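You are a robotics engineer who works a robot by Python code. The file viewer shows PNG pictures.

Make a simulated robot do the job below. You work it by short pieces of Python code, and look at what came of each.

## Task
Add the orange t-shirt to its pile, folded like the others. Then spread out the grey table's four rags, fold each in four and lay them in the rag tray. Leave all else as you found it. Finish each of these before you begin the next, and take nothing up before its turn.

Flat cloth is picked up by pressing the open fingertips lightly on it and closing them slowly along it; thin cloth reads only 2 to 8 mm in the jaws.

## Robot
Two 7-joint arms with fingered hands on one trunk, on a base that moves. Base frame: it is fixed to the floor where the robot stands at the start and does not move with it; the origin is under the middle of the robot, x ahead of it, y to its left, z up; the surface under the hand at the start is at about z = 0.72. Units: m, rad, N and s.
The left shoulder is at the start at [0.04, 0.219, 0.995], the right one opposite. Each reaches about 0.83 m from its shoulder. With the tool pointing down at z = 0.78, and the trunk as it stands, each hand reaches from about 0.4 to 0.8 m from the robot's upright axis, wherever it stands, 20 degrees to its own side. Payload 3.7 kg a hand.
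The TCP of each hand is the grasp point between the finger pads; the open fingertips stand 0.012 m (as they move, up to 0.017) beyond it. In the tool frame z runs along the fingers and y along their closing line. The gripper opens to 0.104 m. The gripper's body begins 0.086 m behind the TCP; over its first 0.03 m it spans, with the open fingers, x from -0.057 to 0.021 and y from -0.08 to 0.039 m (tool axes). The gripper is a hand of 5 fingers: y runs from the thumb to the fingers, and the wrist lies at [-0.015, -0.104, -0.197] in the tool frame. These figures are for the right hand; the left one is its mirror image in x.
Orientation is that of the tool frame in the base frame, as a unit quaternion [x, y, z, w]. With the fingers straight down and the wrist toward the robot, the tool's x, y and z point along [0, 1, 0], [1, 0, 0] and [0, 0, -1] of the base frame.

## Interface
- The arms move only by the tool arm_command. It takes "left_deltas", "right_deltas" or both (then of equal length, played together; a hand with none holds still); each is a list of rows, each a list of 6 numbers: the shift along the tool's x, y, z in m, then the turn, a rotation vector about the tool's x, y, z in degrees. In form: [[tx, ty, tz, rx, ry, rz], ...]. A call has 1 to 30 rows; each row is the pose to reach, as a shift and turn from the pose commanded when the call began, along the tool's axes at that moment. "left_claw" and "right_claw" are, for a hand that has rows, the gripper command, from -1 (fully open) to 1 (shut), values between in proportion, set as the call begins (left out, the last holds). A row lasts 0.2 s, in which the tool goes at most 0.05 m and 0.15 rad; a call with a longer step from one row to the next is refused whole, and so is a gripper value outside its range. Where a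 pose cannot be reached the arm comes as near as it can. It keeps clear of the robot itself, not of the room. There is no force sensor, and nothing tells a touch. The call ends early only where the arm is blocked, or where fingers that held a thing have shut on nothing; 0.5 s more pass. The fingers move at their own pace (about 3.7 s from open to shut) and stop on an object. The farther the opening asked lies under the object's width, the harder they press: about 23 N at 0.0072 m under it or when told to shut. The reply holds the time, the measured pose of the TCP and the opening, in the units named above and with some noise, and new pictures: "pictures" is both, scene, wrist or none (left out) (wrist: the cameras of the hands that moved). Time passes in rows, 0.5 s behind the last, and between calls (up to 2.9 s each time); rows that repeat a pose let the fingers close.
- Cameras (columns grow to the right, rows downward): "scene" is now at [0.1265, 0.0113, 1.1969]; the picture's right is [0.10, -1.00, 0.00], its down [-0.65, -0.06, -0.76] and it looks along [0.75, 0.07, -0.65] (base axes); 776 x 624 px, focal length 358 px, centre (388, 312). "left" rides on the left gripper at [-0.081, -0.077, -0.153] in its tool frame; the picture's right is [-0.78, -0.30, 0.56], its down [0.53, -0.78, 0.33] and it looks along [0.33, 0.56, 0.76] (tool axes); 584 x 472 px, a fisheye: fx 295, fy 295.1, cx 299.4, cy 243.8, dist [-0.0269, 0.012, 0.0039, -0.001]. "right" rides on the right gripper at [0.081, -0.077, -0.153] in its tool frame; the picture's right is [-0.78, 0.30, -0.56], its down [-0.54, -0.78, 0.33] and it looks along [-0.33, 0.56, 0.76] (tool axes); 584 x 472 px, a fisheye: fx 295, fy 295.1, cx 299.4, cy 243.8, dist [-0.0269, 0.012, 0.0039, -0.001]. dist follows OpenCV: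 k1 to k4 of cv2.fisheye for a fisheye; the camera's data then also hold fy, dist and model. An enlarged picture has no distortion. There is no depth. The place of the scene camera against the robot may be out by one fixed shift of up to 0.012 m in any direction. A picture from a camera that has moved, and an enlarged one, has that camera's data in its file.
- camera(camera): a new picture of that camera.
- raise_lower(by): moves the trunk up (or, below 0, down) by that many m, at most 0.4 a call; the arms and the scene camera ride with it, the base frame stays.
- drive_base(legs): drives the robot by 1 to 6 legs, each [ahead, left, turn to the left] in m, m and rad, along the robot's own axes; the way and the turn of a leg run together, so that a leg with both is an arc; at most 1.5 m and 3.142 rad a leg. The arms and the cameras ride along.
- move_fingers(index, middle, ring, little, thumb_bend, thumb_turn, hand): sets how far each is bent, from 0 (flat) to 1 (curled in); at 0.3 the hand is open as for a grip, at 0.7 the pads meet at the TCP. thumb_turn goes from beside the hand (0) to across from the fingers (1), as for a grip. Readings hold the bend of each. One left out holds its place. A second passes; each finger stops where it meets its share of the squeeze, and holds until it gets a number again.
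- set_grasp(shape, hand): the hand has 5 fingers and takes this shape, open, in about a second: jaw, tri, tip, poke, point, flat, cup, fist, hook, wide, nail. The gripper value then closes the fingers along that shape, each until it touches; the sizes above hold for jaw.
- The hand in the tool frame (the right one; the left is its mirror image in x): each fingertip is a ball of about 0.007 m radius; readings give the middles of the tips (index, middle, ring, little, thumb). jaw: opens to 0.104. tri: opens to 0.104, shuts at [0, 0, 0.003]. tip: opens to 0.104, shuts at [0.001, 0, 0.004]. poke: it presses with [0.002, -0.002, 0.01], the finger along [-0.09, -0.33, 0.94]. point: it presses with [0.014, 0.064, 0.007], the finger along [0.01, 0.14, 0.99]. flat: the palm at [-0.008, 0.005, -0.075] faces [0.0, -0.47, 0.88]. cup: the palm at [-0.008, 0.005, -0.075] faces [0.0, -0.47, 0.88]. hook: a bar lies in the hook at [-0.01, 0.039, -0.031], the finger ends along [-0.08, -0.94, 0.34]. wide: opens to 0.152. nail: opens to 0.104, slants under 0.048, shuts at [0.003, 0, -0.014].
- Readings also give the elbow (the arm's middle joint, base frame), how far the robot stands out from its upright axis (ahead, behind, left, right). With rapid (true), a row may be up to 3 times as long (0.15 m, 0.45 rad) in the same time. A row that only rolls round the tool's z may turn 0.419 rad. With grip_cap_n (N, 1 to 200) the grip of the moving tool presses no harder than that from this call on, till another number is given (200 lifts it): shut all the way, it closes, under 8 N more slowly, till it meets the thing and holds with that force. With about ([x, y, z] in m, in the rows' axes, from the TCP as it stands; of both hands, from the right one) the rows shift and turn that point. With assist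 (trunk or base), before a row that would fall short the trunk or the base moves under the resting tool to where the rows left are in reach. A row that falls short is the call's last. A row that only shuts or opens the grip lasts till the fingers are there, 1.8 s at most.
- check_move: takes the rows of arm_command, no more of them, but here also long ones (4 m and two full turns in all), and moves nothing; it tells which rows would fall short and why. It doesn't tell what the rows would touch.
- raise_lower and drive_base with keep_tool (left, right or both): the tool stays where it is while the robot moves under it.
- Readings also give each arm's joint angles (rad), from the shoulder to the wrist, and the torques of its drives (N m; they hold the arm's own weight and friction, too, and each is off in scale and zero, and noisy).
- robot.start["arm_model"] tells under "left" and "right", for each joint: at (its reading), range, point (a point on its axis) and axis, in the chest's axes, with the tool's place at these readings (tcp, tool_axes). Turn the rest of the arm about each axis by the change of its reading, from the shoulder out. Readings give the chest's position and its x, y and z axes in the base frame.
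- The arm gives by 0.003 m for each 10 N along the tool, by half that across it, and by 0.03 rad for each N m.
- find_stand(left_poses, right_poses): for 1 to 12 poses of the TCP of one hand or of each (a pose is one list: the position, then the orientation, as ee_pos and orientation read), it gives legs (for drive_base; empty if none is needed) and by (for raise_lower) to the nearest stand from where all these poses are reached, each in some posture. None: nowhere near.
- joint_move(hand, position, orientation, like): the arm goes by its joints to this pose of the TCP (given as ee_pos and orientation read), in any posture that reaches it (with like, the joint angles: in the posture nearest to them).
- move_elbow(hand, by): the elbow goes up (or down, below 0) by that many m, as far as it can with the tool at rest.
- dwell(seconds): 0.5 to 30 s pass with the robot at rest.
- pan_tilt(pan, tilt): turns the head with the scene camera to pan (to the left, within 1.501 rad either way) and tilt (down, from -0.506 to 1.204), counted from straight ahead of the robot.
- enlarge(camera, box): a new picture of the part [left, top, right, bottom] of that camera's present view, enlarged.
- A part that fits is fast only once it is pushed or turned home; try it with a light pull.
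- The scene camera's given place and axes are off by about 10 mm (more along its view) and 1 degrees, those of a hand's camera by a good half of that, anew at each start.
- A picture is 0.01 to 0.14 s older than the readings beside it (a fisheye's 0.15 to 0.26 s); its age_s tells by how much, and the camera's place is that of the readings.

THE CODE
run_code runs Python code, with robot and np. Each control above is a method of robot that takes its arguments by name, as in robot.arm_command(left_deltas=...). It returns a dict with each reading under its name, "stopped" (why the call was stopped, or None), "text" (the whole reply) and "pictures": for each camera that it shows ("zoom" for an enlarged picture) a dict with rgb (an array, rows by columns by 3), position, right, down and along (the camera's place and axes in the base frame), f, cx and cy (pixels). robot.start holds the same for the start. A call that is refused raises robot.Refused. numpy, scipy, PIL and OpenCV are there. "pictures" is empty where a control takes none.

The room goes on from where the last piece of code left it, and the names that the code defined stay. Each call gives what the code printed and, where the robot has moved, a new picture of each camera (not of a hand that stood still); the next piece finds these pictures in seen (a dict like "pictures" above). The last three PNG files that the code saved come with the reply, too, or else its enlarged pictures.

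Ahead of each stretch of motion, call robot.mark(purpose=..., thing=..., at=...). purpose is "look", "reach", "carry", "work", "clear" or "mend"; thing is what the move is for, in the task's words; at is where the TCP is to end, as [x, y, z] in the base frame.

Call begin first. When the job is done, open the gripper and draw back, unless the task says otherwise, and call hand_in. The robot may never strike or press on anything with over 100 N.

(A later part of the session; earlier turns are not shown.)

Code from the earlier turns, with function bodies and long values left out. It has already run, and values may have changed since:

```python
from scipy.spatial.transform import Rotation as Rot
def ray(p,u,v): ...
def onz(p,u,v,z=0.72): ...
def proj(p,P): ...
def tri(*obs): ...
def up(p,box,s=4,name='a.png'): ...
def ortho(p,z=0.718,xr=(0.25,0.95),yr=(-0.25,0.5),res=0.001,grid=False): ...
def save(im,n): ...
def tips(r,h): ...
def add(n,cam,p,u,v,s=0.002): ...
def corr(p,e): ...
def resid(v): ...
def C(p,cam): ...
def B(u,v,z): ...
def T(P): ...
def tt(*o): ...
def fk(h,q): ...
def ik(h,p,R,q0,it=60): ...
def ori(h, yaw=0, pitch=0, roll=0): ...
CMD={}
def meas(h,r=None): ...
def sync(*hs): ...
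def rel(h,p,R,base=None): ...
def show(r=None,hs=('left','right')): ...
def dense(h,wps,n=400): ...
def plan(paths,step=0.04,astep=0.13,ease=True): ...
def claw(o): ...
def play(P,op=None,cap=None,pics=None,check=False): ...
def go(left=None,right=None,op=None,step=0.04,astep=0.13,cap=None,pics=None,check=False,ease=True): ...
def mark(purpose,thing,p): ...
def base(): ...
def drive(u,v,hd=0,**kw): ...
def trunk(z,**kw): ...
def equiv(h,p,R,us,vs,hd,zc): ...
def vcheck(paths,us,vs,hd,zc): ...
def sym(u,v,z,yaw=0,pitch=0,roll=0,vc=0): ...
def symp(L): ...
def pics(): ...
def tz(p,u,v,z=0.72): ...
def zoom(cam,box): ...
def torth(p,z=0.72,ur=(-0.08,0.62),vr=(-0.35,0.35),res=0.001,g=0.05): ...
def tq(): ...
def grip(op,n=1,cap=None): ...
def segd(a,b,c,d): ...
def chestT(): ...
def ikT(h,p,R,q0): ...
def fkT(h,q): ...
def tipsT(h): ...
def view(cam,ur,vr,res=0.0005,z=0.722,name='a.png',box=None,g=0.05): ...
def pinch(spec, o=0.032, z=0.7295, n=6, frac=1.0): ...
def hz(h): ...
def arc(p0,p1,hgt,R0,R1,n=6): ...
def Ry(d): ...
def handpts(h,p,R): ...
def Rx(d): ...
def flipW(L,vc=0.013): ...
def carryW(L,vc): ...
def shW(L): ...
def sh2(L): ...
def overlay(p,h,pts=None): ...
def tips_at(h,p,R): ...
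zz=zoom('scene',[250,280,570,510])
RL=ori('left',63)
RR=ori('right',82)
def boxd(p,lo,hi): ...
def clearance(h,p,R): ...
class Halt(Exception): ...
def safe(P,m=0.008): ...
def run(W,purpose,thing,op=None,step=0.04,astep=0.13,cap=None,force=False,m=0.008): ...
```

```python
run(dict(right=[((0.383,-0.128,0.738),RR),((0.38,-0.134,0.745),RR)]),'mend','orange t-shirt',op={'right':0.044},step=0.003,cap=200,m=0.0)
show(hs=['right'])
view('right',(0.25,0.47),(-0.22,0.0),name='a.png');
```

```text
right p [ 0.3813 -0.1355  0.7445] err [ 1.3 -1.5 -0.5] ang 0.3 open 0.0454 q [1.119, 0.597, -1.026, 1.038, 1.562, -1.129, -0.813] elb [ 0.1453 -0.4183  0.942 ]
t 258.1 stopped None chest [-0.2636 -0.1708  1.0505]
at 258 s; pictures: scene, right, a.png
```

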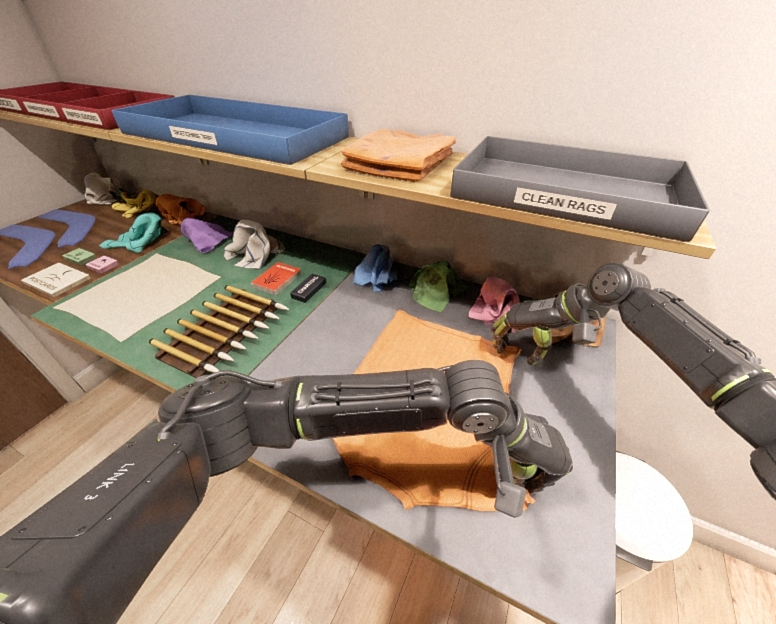

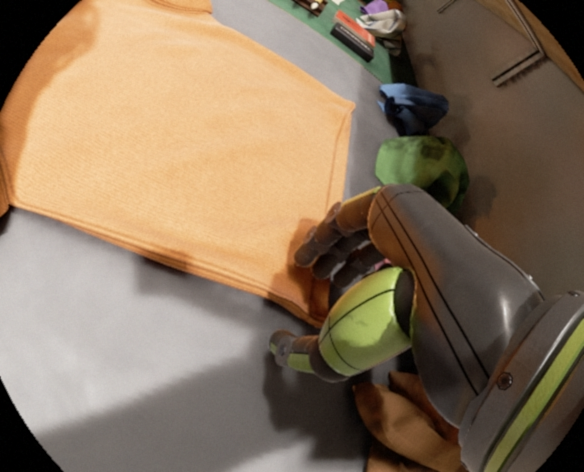

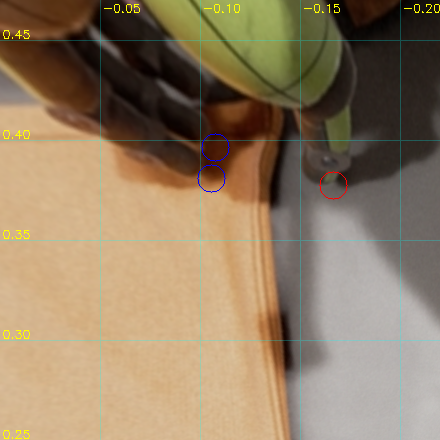

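```python
import inspect
show()
r=robot.camera(camera='scene'); p=r['pictures']['scene']
from PIL import Image
Image.fromarray(p['rgb']).save('s.png')
r=robot.camera(camera='right'); p=r['pictures']['right']
Image.fromarray(p['rgb']).save('r.png')
r=robot.camera(camera='left'); p=r['pictures']['left']
Image.fromarray(p['rgb']).save('l.png')
```

```text
left p [ 0.132  -0.196   0.7309] err [ 1.2 -1.   2.1] ang 0.4 open 0.0 q [1.096, 0.077, -1.443, 1.632, 1.084, -1.035, 0.021] elb [-0.0489  0.1579  0.9079]
right p [ 0.3813 -0.1355  0.7445] err [ 1.3 -1.5 -0.5] ang 0.3 open 0.0454 q [1.119, 0.597, -1.026, 1.038, 1.562, -1.129, -0.813] elb [ 0.1453 -0.4183  0.942 ]
t 258.1 stopped None chest [-0.2636 -0.1708  1.0505]
at 258 s; pictures: s.png, r.png, l.png
```

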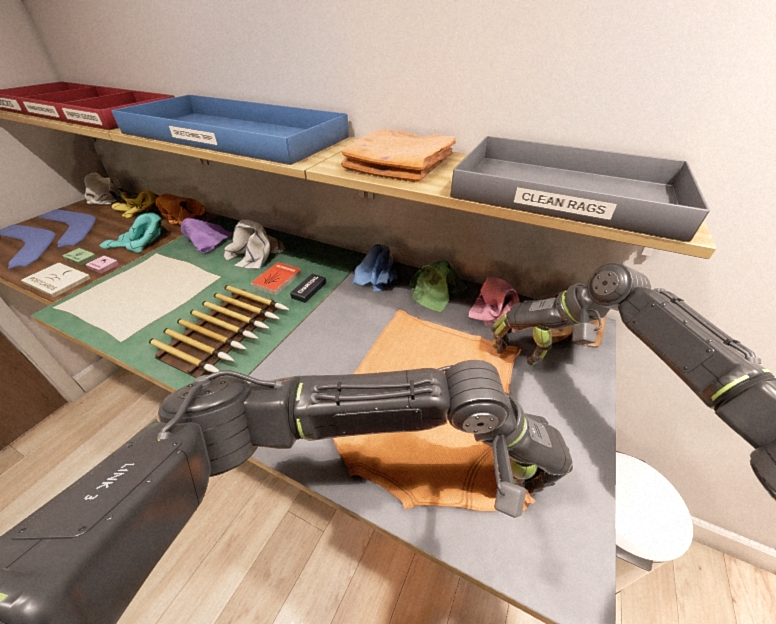

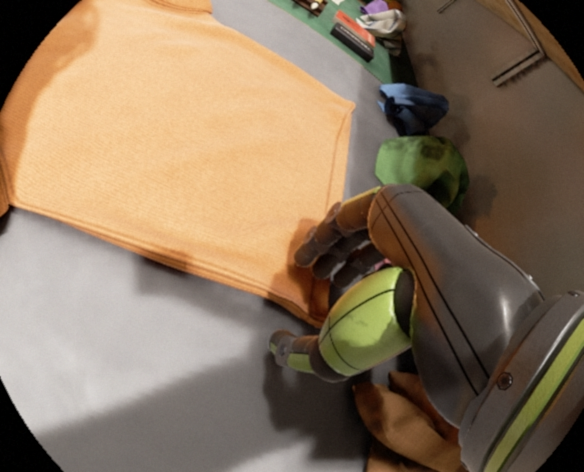

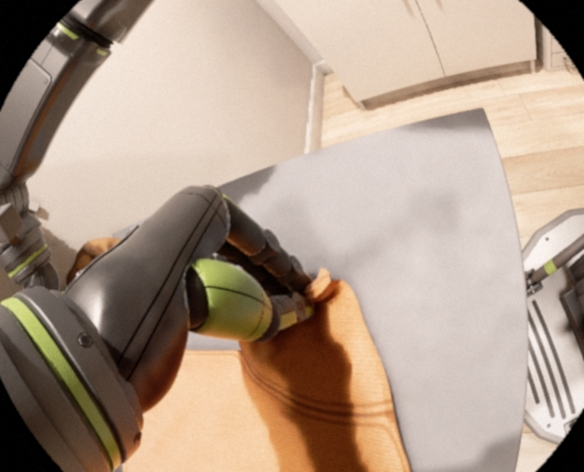

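```python
view('right',(0.28,0.48),(-0.24,-0.02),res=0.0004,name='a.png')
print(tipsT('right'))
print(CMD['right'][0], np.round(CMD['right'][1],2), np.round(RR,2))
```

```text
[[ 0.3806 -0.1057  0.7412]
 [ 0.3962 -0.108   0.7411]
 [ 0.4122 -0.1095  0.7449]
 [ 0.4274 -0.1098  0.7569]
 [ 0.3774 -0.1667  0.7413]]
[ 0.38  -0.134  0.745] [[-0.99  0.14  0.  ]
 [ 0.14  0.99  0.  ]
 [ 0.    0.   -1.  ]] [[-0.99  0.14  0.  ]
 [ 0.14  0.99  0.  ]
 [ 0.    0.   -1.  ]]
at 258 s; pictures: a.png
```

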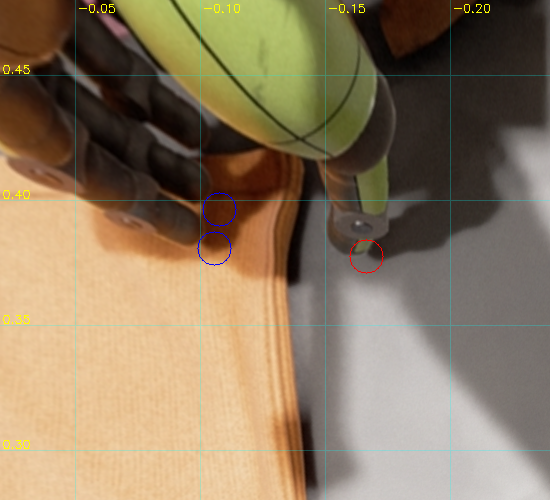

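```python
mark('mend','orange t-shirt',(0.38,-0.125,0.73))
rr=pinch({'right':(0.380,-0.125,RR,1)},o=0.045,z=0.7295,n=8,frac=0.5)
view('right',(0.28,0.48),(-0.24,-0.02),res=0.0004,name='a.png')
```

```text
right touch err [ 1.1 -0.8  3.3]
right open 0.0 tips [[0.0063, 0.0028, 0.0036], [-0.0107, 0.0033, 0.0042], [-0.0276, -0.0006, -0.0003], [-0.0422, 0.002, -0.0118], [-0.0012, -0.0095, 0.0043]]
at 262 s; pictures: scene, right, a.png
```

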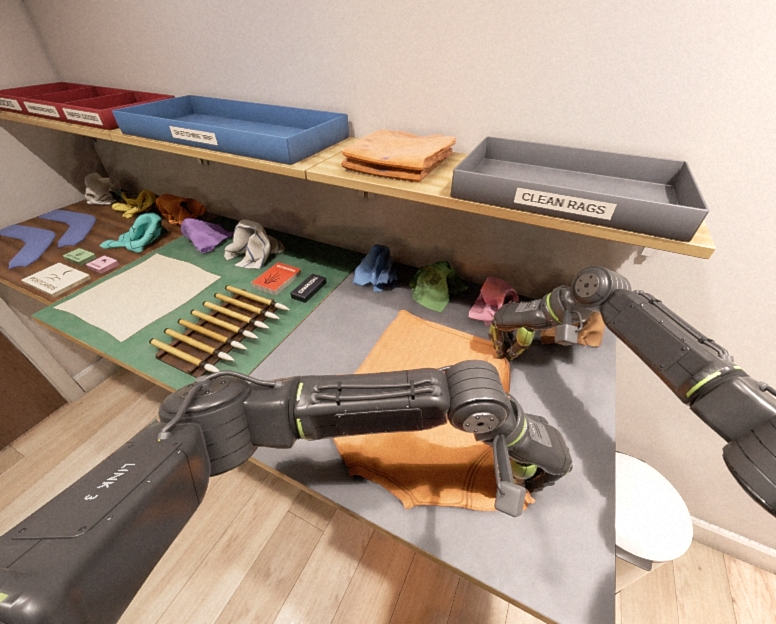

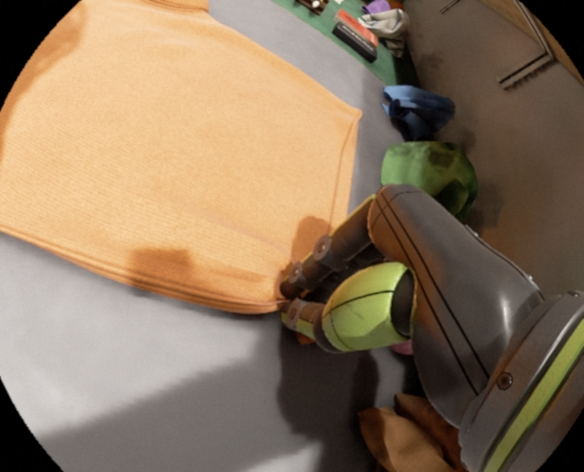

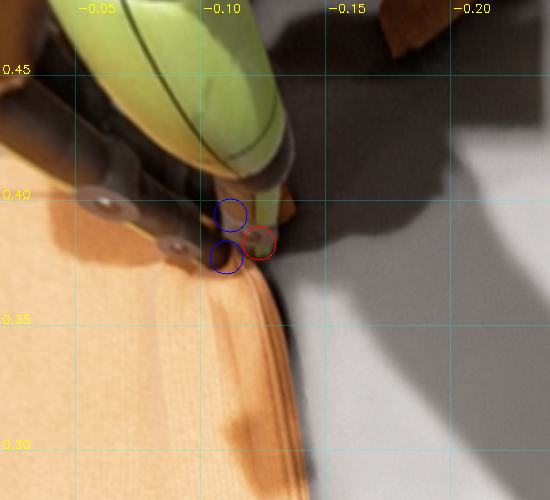

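```python
pl,Rl=CMD['left'];pr,Rr=CMD['right']
print(pl,pr)
for roll in (0,8,14):
    W={'left':arc(pl,(0.131,0.04,0.748),0.09,Rl,ori('left',100,42)),
       'right':arc(pr,(0.38,-0.035,0.743),0.028,Rr,ori('right',82,0,roll))}
    P=plan(W,0.03,0.13)
    print(roll,len(P['left']),{h:{k:round(min(clearance(h,*x)[k] for x in P[h]),3) for k in ('shelf','table','wall')} for h in P})
    rr=robot.check_move(**{h+'_deltas':[rel(h,*x) for x in P[h]] for h in P}); print(rr['text'][:300])
```

```text
[ 0.1309 -0.195   0.7288] [ 0.3816 -0.1139  0.7295]
0 11 {'left': {'shelf': np.float64(0.177), 'table': np.float64(0.043), 'wall': np.float64(0.376)}, 'right': {'shelf': np.float64(-0.018), 'table': np.float64(0.114), 'wall': np.float64(0.175)}}
every row is in reach
left fingertips at the last pose, as now bent (base frame): [[0.44, 0.147, 0.748], [0.456, 0.145, 0.747], [0.473, 0.146, 0.748], [0.49, 0.149, 0.757], [0.449, 0.156, 0.739]]
right fingertips at the last pose, as now bent (base frame): [[0.682, 0.056, 0.739], [0.697, 0.052, 0.73
8 11 {'left': {'shelf': np.float64(0.177), 'table': np.float64(0.043), 'wall': np.float64(0.376)}, 'right': {'shelf': np.float64(-0.016), 'table': np.float64(0.114), 'wall': np.float64(0.176)}}
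every row is in reach
left fingertips at the last pose, as now bent (base frame): [[0.44, 0.147, 0.748], [0.456, 0.145, 0.747], [0.473, 0.146, 0.748], [0.49, 0.149, 0.757], [0.449, 0.156, 0.739]]
right fingertips at the last pose, as now bent (base frame): [[0.682, 0.056, 0.738], [0.698, 0.052, 0.74
14 11 {'left': {'shelf': np.float64(0.177), 'table': np.float64(0.043), 'wall': np.float64(0.376)}, 'right': {'shelf': np.float64(-0.013), 'table': np.float64(0.114), 'wall': np.float64(0.176)}}
every row is in reach
left fingertips at the last pose, as now bent (base frame): [[0.44, 0.147, 0.748], [0.456, 0.145, 0.747], [0.473, 0.146, 0.748], [0.49, 0.149, 0.757], [0.449, 0.156, 0.739]]
right fingertips at the last pose, as now bent (base frame): [[0.683, 0.056, 0.737], [0.698, 0.052, 0.74
at 262 s; pictures: scene
```

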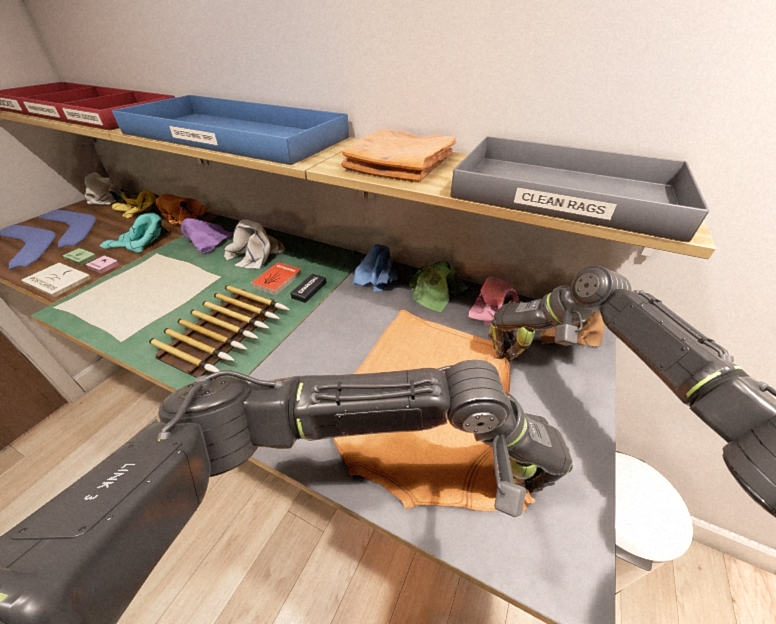

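```python
Wl=arc(pl,(0.131,0.04,0.748),0.09,Rl,ori('left',100,42))
a=arc(pr,(0.38,-0.035,0.743),0.03,Rr,Rr)
Wr=[(p,ori('right',82,pt,rl)) for (p,_),pt,rl in zip(a,(10,17,20,20,20,20),(2,4,5,5,5,5))]
W={'left':Wl,'right':Wr}
P=plan(W,0.03,0.13)
print(len(P['left']),{h:{k:round(min(clearance(h,*x)[k] for x in P[h]),3) for k in ('shelf','table','wall')} for h in P})
rr=run(W,'mend','orange t-shirt',step=0.025)
show()
view('scene',(-0.02,0.48),(-0.25,0.25),res=0.0007,name='a.png')
```

```text
11 {'left': {'shelf': np.float64(0.177), 'table': np.float64(0.043), 'wall': np.float64(0.376)}, 'right': {'shelf': np.float64(0.017), 'table': np.float64(0.093), 'wall': np.float64(0.177)}}
left p [0.1315 0.0403 0.7482] err [0.5 0.3 0.2] ang 0.2 open 0.0 q [0.932, 0.321, -0.918, 0.833, 2.21, -1.74, -1.738] elb [-0.1068  0.2213  0.878 ]
right p [ 0.3806 -0.0358  0.743 ] err [ 0.6 -0.8  0. ] ang 0.4 open 0.0 q [0.979, 0.487, -0.911, 1.056, 1.648, -0.805, -0.967] elb [ 0.1306 -0.3927  0.9   ]
t 265.1 stopped None chest [-0.2633 -0.1698  1.0503]
at 265 s; pictures: scene, right, left, a.png
```

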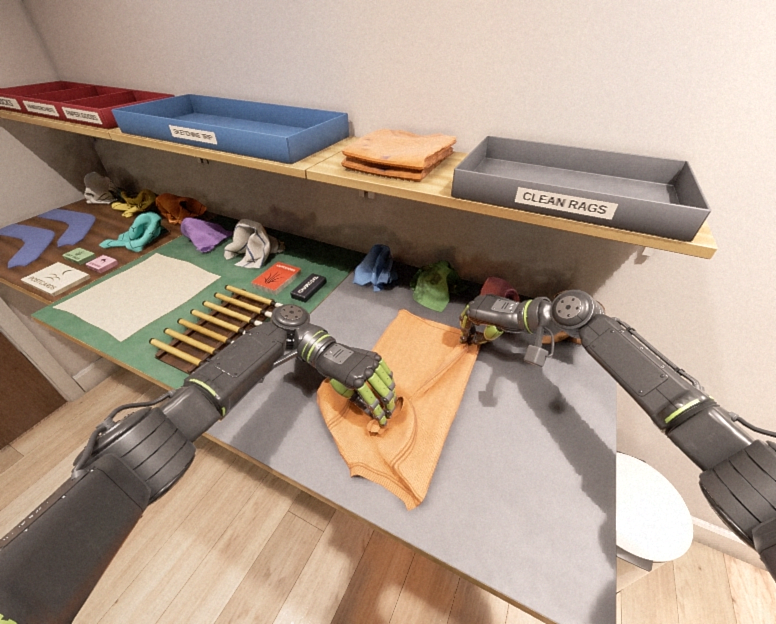

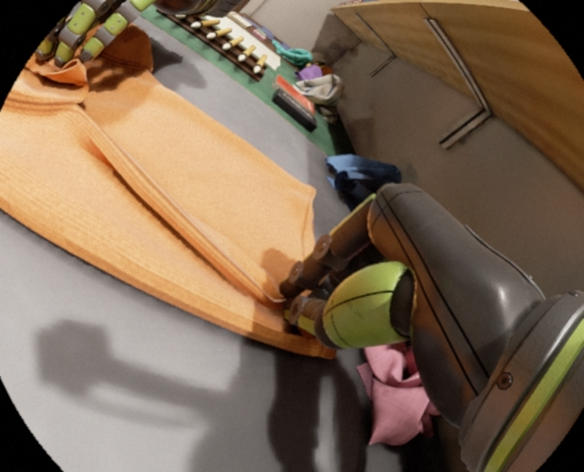

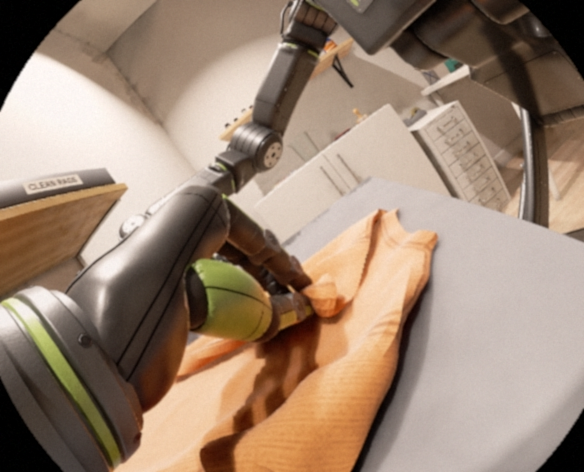

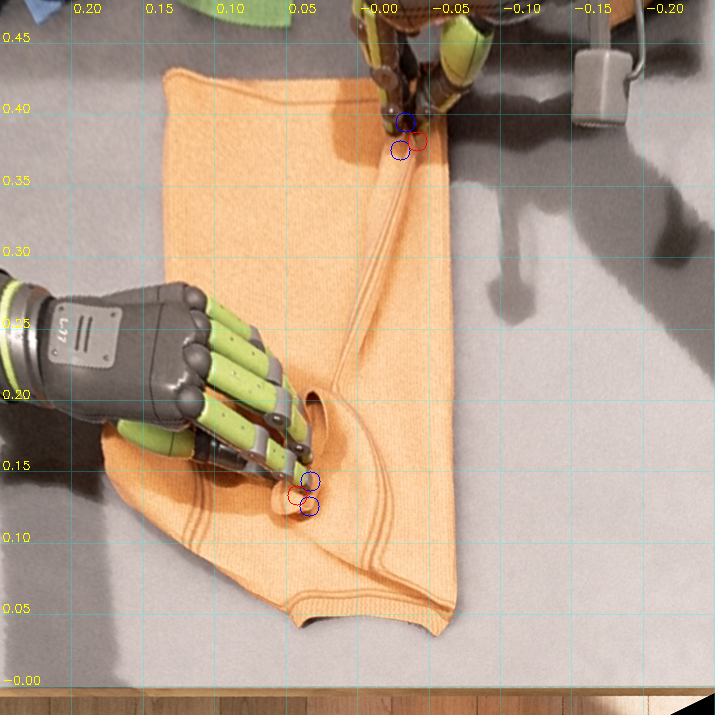

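```python
Rl=CMD['left'][1];Rr=CMD['right'][1]
W={'left':[((0.131,0.022,0.772),Rl),((0.131,0.002,0.772),Rl),((0.131,0.012,0.748),Rl)],
   'right':[((0.38,-0.046,0.753),Rr),((0.38,-0.058,0.753),Rr),((0.38,-0.052,0.744),Rr)]}
rr=run(W,'mend','orange t-shirt',step=0.015)
view('scene',(-0.02,0.48),(-0.25,0.25),res=0.0007,name='a.png')
```

```text
at 267 s; pictures: scene, right, left, a.png
```

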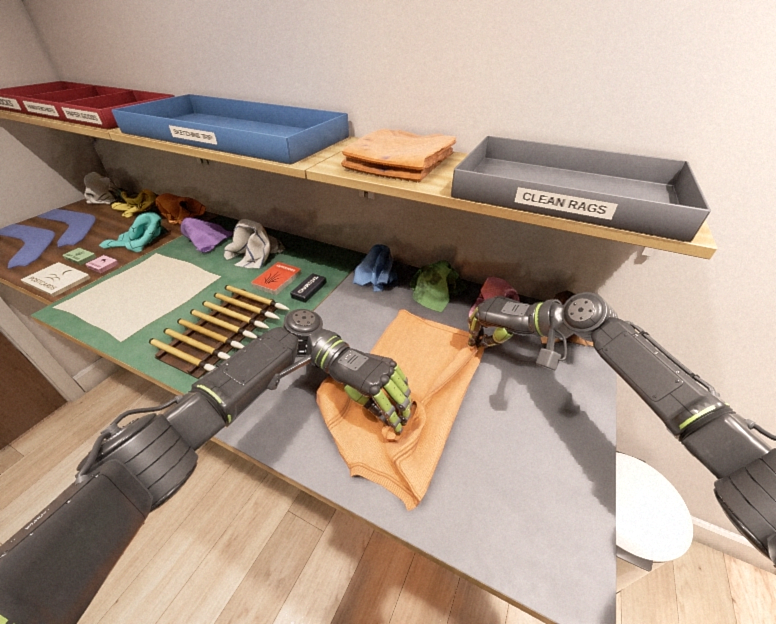

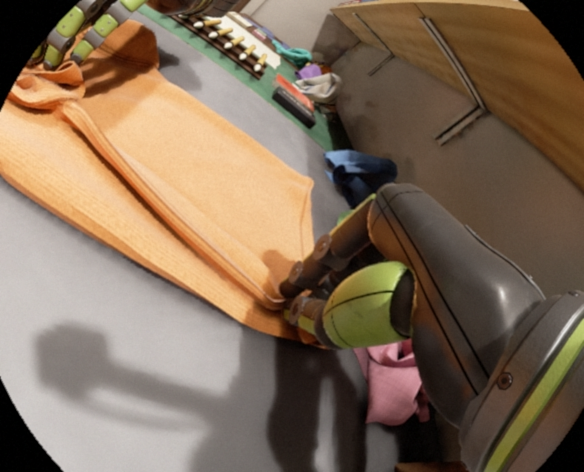

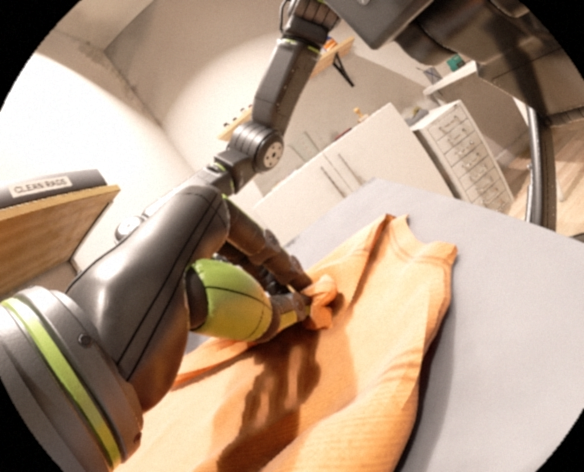

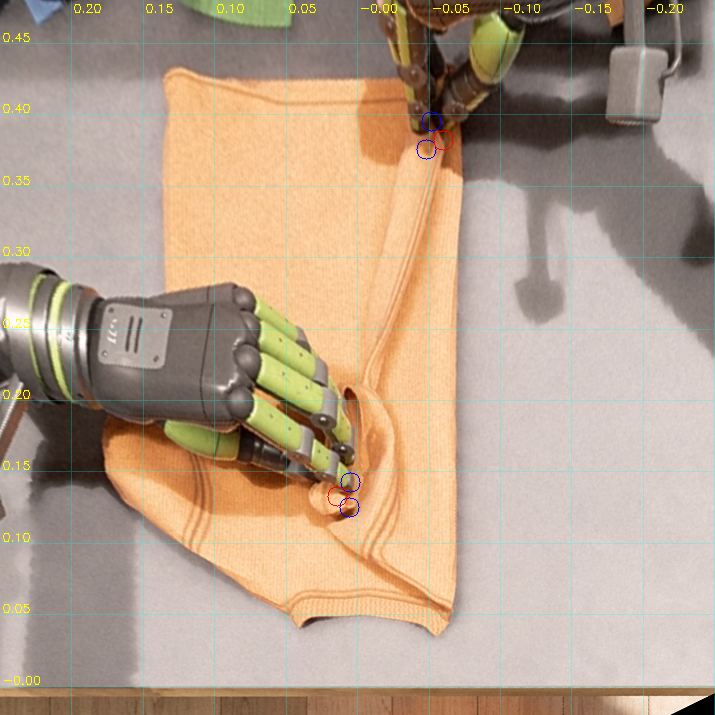

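```python
R0=ori('left',100,42);R1=ori('left',92,28)
W={'left':[((0.131,-0.015,0.79),R0),((0.128,-0.065,0.822),R1),((0.126,-0.112,0.812),R1)]}
rr=run(W,'mend','orange t-shirt',step=0.025)
view('scene',(-0.02,0.48),(-0.25,0.25),res=0.0007,name='a.png')
```

```text
at 272 s; pictures: scene, left, a.png
```

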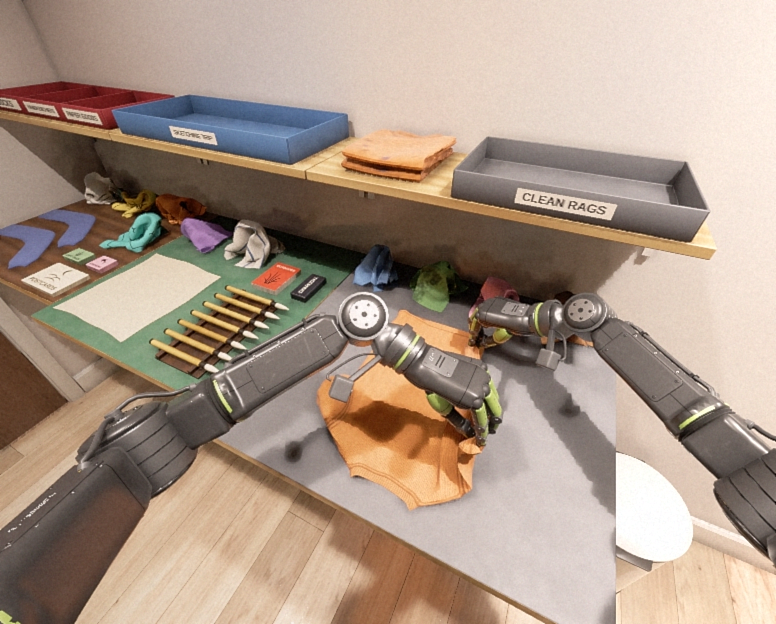

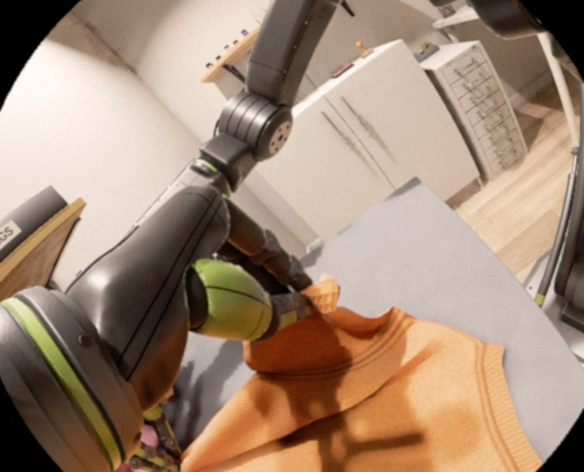

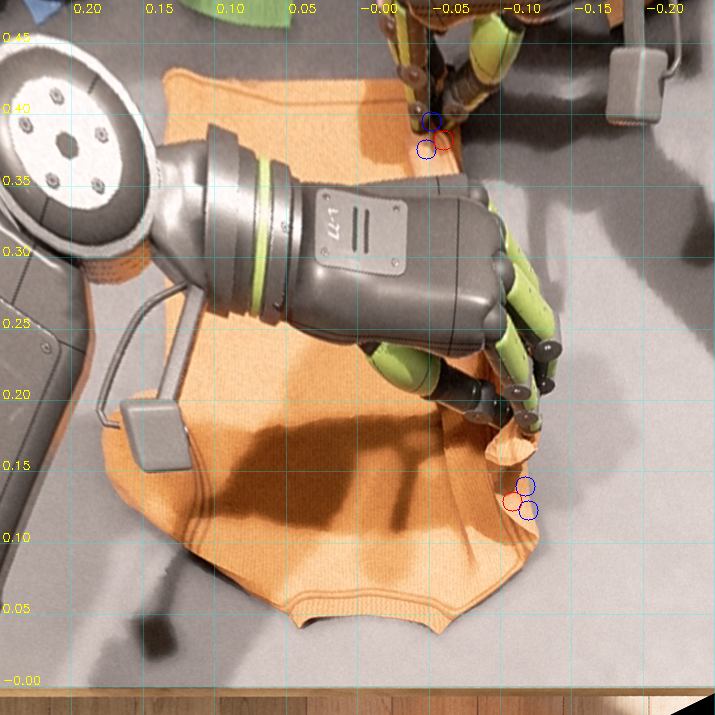

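```python
W={'left':[((0.128,-0.07,0.808),R1),((0.13,-0.028,0.788),R0),((0.131,0.008,0.75),R0)]}
rr=run(W,'mend','orange t-shirt',step=0.025)
view('scene',(-0.02,0.48),(-0.25,0.25),res=0.0007,name='a.png')
```

```text
at 274 s; pictures: scene, left, a.png
```

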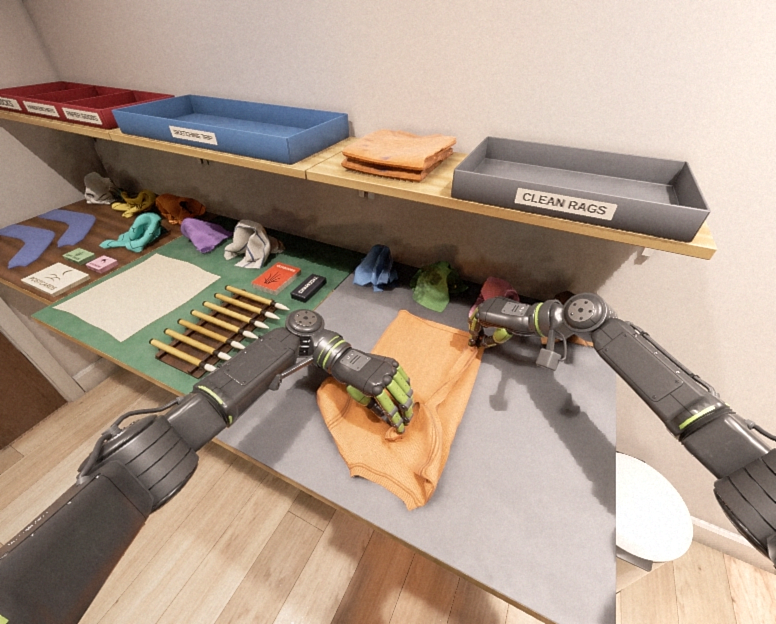

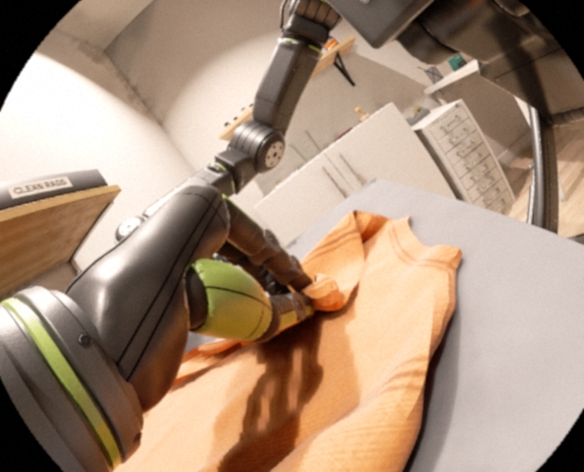

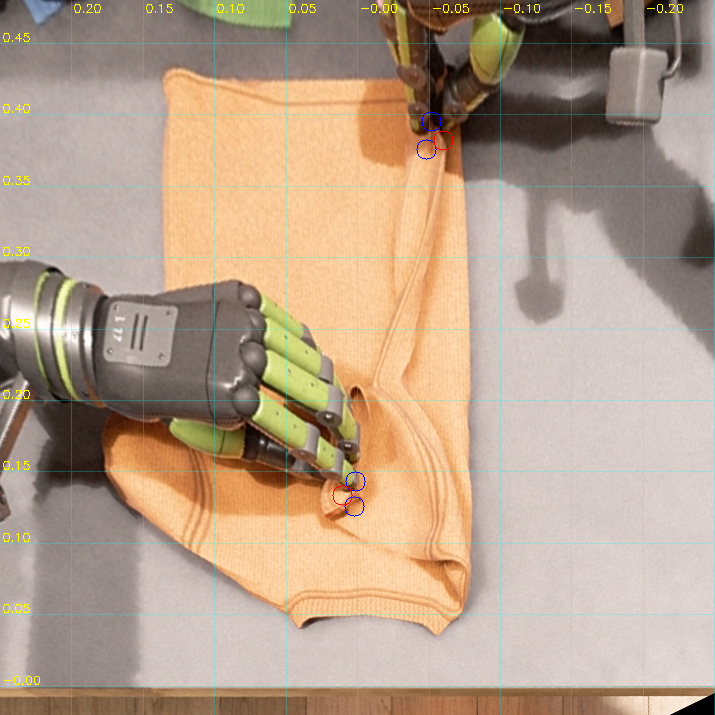

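```python
pl,Rl=CMD['left'];pr,Rr=CMD['right']
n=7
P={'left':[(pl+np.array([0,0.022,0.002])*min(1,(i+1)/6),Rl) for i in range(n)],
   'right':[(pr+np.array([0,0.022,0.0])*min(1,(i+1)/6),Rr) for i in range(n)]}
mark('clear','orange t-shirt',P['right'][-1][0])
rr=play(P,{'left':0.028,'right':0.028})
view('scene',(-0.02,0.48),(-0.25,0.25),res=0.0007,name='a.png')
```

```text
at 276 s; pictures: scene, right, left, a.png
```

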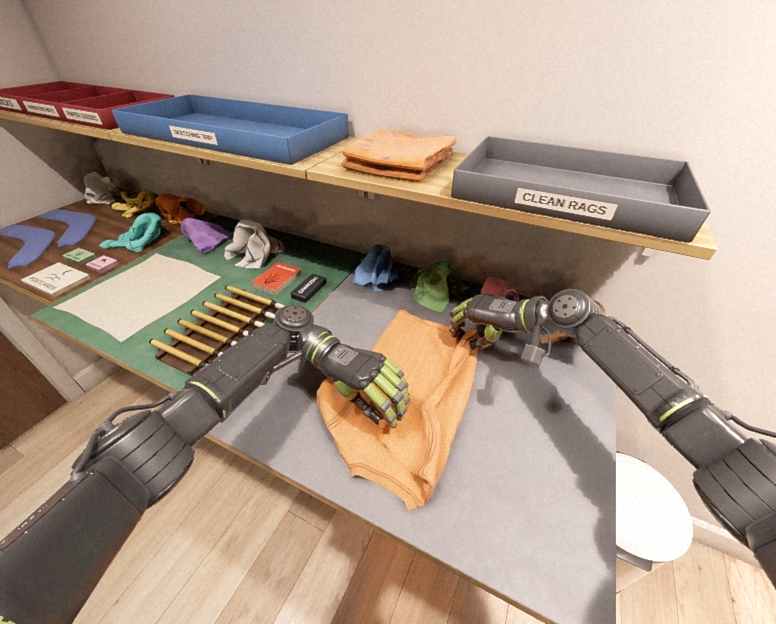

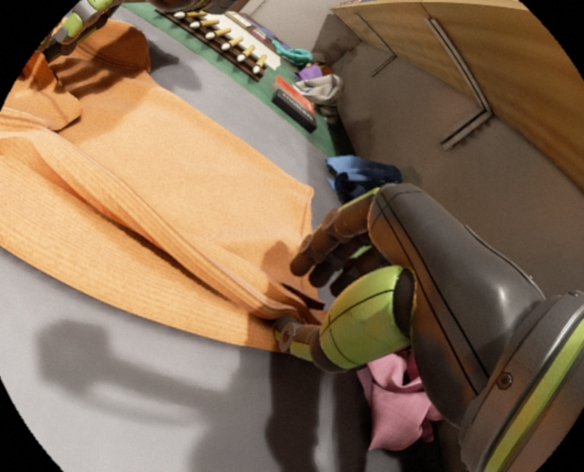

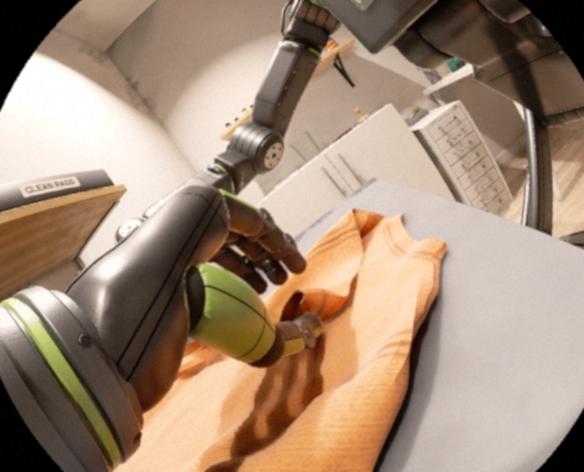

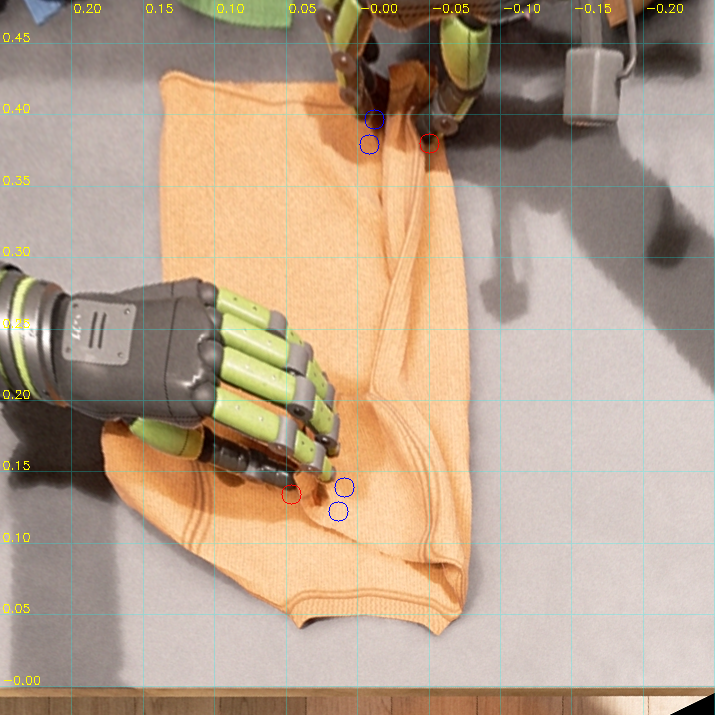

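```python
pl,Rl=CMD['left'];pr,Rr=CMD['right']
print(tipsT('right'))
W={'left':[(pl+np.array([0,0.015,0.02]),Rl),(pl+np.array([0,0.04,0.06]),Rl)],
   'right':[(pr+np.array([0,-0.012,0]),Rr),(pr+np.array([0,-0.022,0.0]),Rr)]}
rr=run(W,'mend','orange t-shirt',step=0.02)
view('scene',(-0.02,0.48),(-0.25,0.25),res=0.0007,name='a.png')
save(zoom('right',[120,130,400,400])['rgb'],'b.png')
```

```text
[[ 0.3792 -0.0089  0.7461]
 [ 0.3961 -0.0122  0.7492]
 [ 0.4106 -0.0161  0.7536]
 [ 0.4251 -0.0204  0.7669]
 [ 0.3793 -0.0507  0.7337]]
at 278 s; pictures: scene, right, left, a.png, b.png
```

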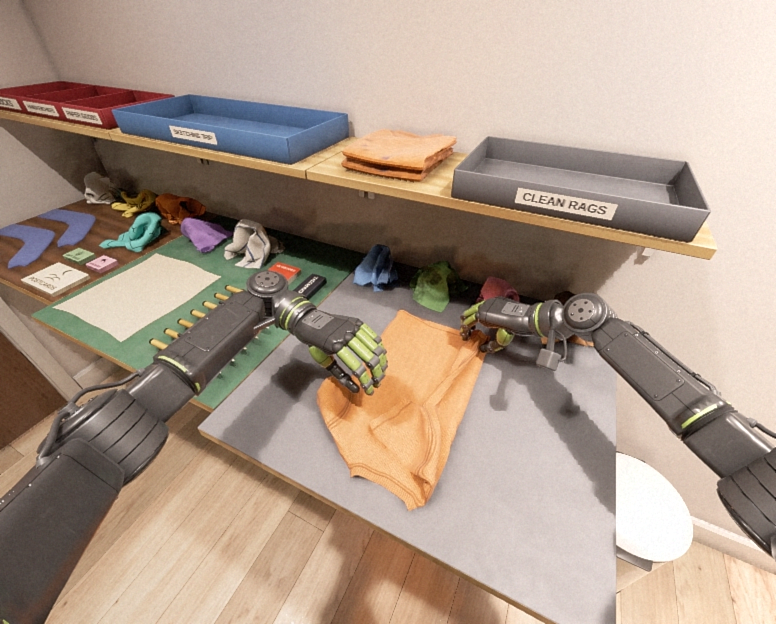

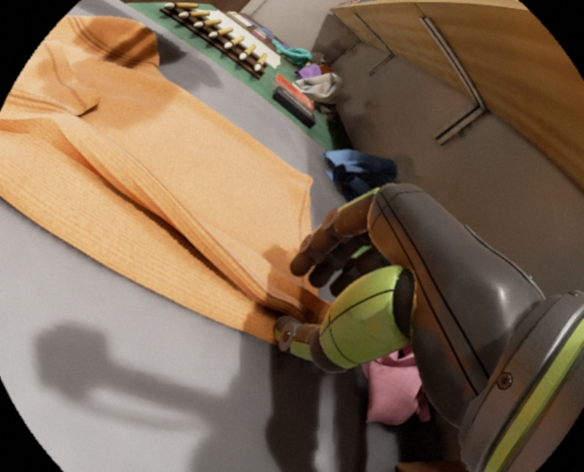

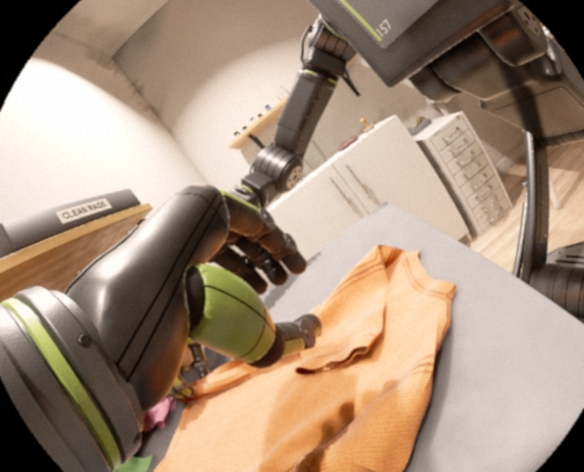

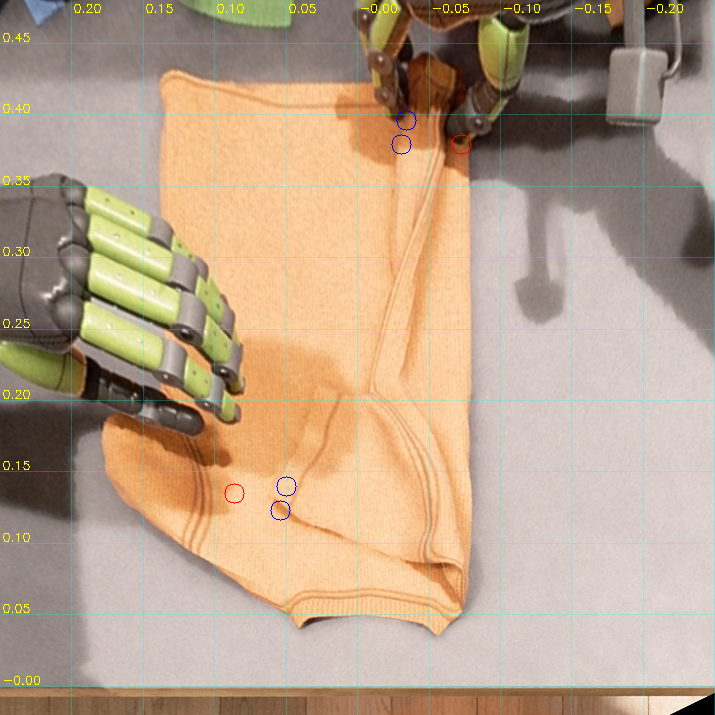

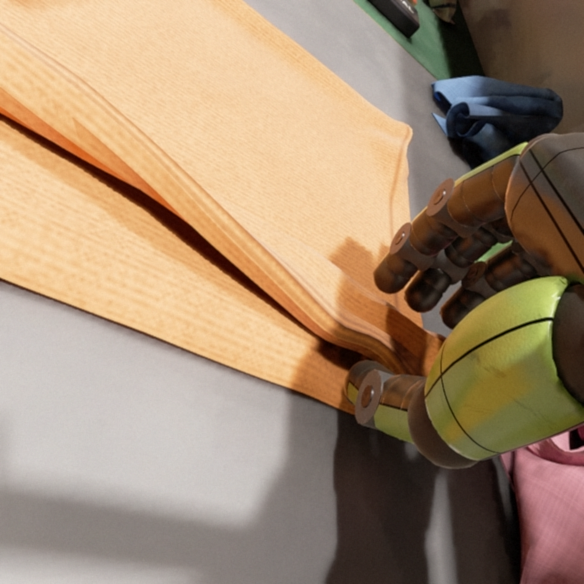

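```python
pr,Rr=CMD['right']
W={'right':[(pr+np.array([0,0.002,0.0045]),Rr),(pr+np.array([0,0.02,0.005]),Rr),(pr+np.array([0,0.045,0.008]),Rr),(pr+np.array([0,0.068,0.008]),Rr)]}
rr=run(W,'mend','orange t-shirt',step=0.015)
view('scene',(-0.02,0.48),(-0.25,0.25),res=0.0007,name='a.png')
save(zoom('right',[120,130,400,400])['rgb'],'b.png')
```

```text
at 280 s; pictures: scene, right, a.png, b.png
```

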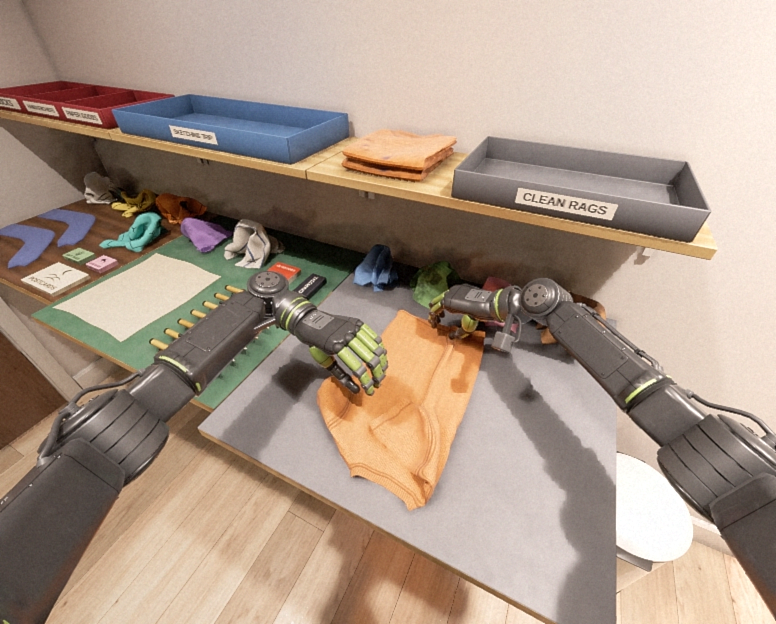

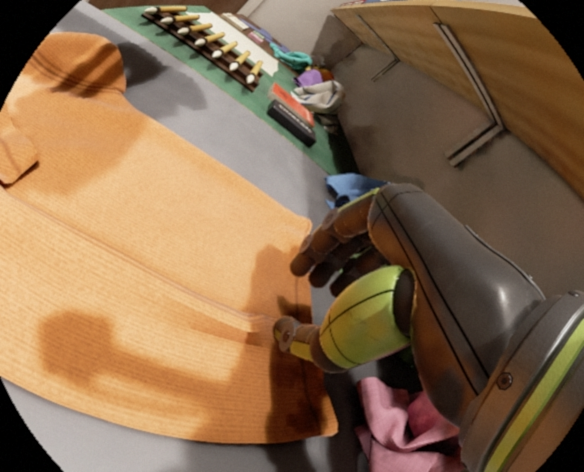

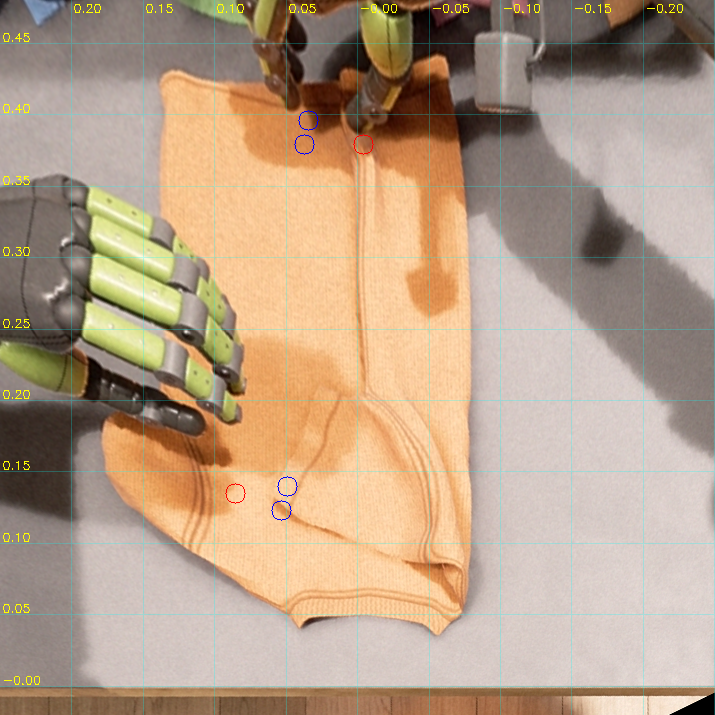

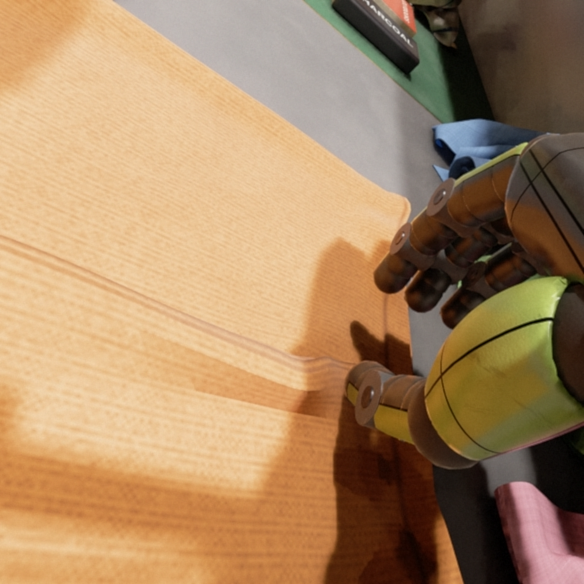

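```python
def tobase(p,R,st0,st1):
    # pose given in table frame for stand st1 -> same pose relative to robot when at st0
    a=np.radians(st0[2]-st1[2]);Rz=Rot.from_euler('z',a).as_matrix()
    q=Rz@(np.array(p,float)-[st1[0],st1[1],0])+[st0[0],st0[1],0]
    return q,Rz@R
s0=base();s1=(-0.265,0.165,-22)
pL=tobase((0.30,0.14,0.79),ori('left',82,12),s0,s1)
pR=tobase((0.14,0.13,0.80),ori('right',70,12),s0,s1)
print(pL[0],pR[0])
pl,Rl=CMD['left'];pr,Rr=CMD['right']
W={'left':[(pl+[0.005,0.03,0.005],Rl),((0.14,0.17,0.81),ori('left',80,30)),((0.15,0.22,0.80),ori('left',55,18)),pL],
   'right':[(pr+[-0.004,0.002,0.018],Rr),((0.27,-0.0,0.80),ori('right',90,20,3)),((0.14,0.02,0.81),ori('right',105,15)),pR]}
P=plan(W)
print(len(P['left']),safe(P))
rr=robot.check_move(**{h+'_deltas':[rel(h,*x) for x in P[h]] for h in P}); print(rr['text'][:600])
for a,b in list(zip(P['left'],P['right']))[::2]:
    A=np.vstack([np.atleast_2d(x) for x in handpts('left',*a)]);Bq=np.vstack([np.atleast_2d(x) for x in handpts('right',*b)])
    print(np.round(np.linalg.norm(A[:,None]-Bq[None],axis=2).min(),3),end=' ')
```

```text
[0.1598 0.2042 0.79  ] [0.0517 0.0858 0.8   ]
11 True
every row is in reach
left fingertips at the last pose, as now bent (base frame): [[0.503, 0.295, 0.79], [0.516, 0.306, 0.791], [0.525, 0.319, 0.794], [0.537, 0.33, 0.807], [0.477, 0.328, 0.783]]
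right fingertips at the last pose, as now bent (base frame): [[0.36, 0.224, 0.799], [0.376, 0.23, 0.8], [0.392, 0.233, 0.803], [0.407, 0.239, 0.816], [0.379, 0.186, 0.791]]
0.166 0.174 0.173 0.165 0.114 0.079
at 280 s; pictures: scene
```

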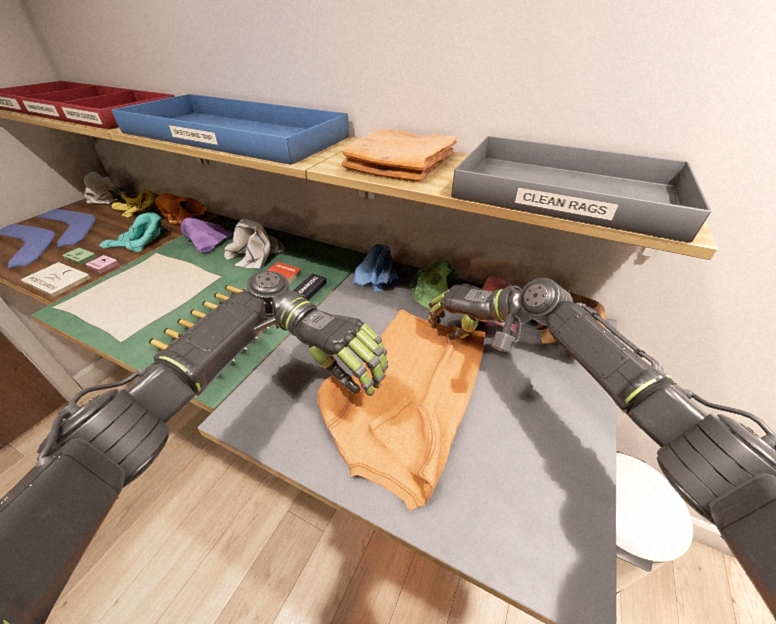

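```python
pR=tobase((0.14,0.06,0.80),ori('right',70,12),s0,s1)
W['right']=[(pr+[-0.004,0.002,0.018],Rr),((0.27,-0.0,0.80),ori('right',90,20,3)),((0.15,0.015,0.81),ori('right',105,15)),pR]
rr=run(W,'mend','orange t-shirt',op={'left':0.045,'right':0.045})
mark('mend','orange t-shirt',(0.30,0.14,0.79))
drive(*s1)
show()
view('scene',(-0.02,0.48),(-0.2,0.3),res=0.0007,name='a.png')
```

```text
base [ -0.262   0.166 -22.805] None
left p [0.3023 0.1324 0.7906] err [0. 0. 0.] ang 0.0 open 0.0458 q [0.993, 0.918, -1.018, 1.599, 1.682, -0.911, -0.616] elb [0.117  0.5069 0.9469]
right p [0.1407 0.0536 0.799 ] err [0. 0. 0.] ang 0.0 open 0.0454 q [1.056, 0.459, -1.155, 1.747, 1.545, -1.037, -0.541] elb [-0.1219 -0.2648  0.9128]
t 285.8 stopped None chest [-0.2617  0.1661  1.0497]
at 286 s; pictures: scene, right, left, a.png
```

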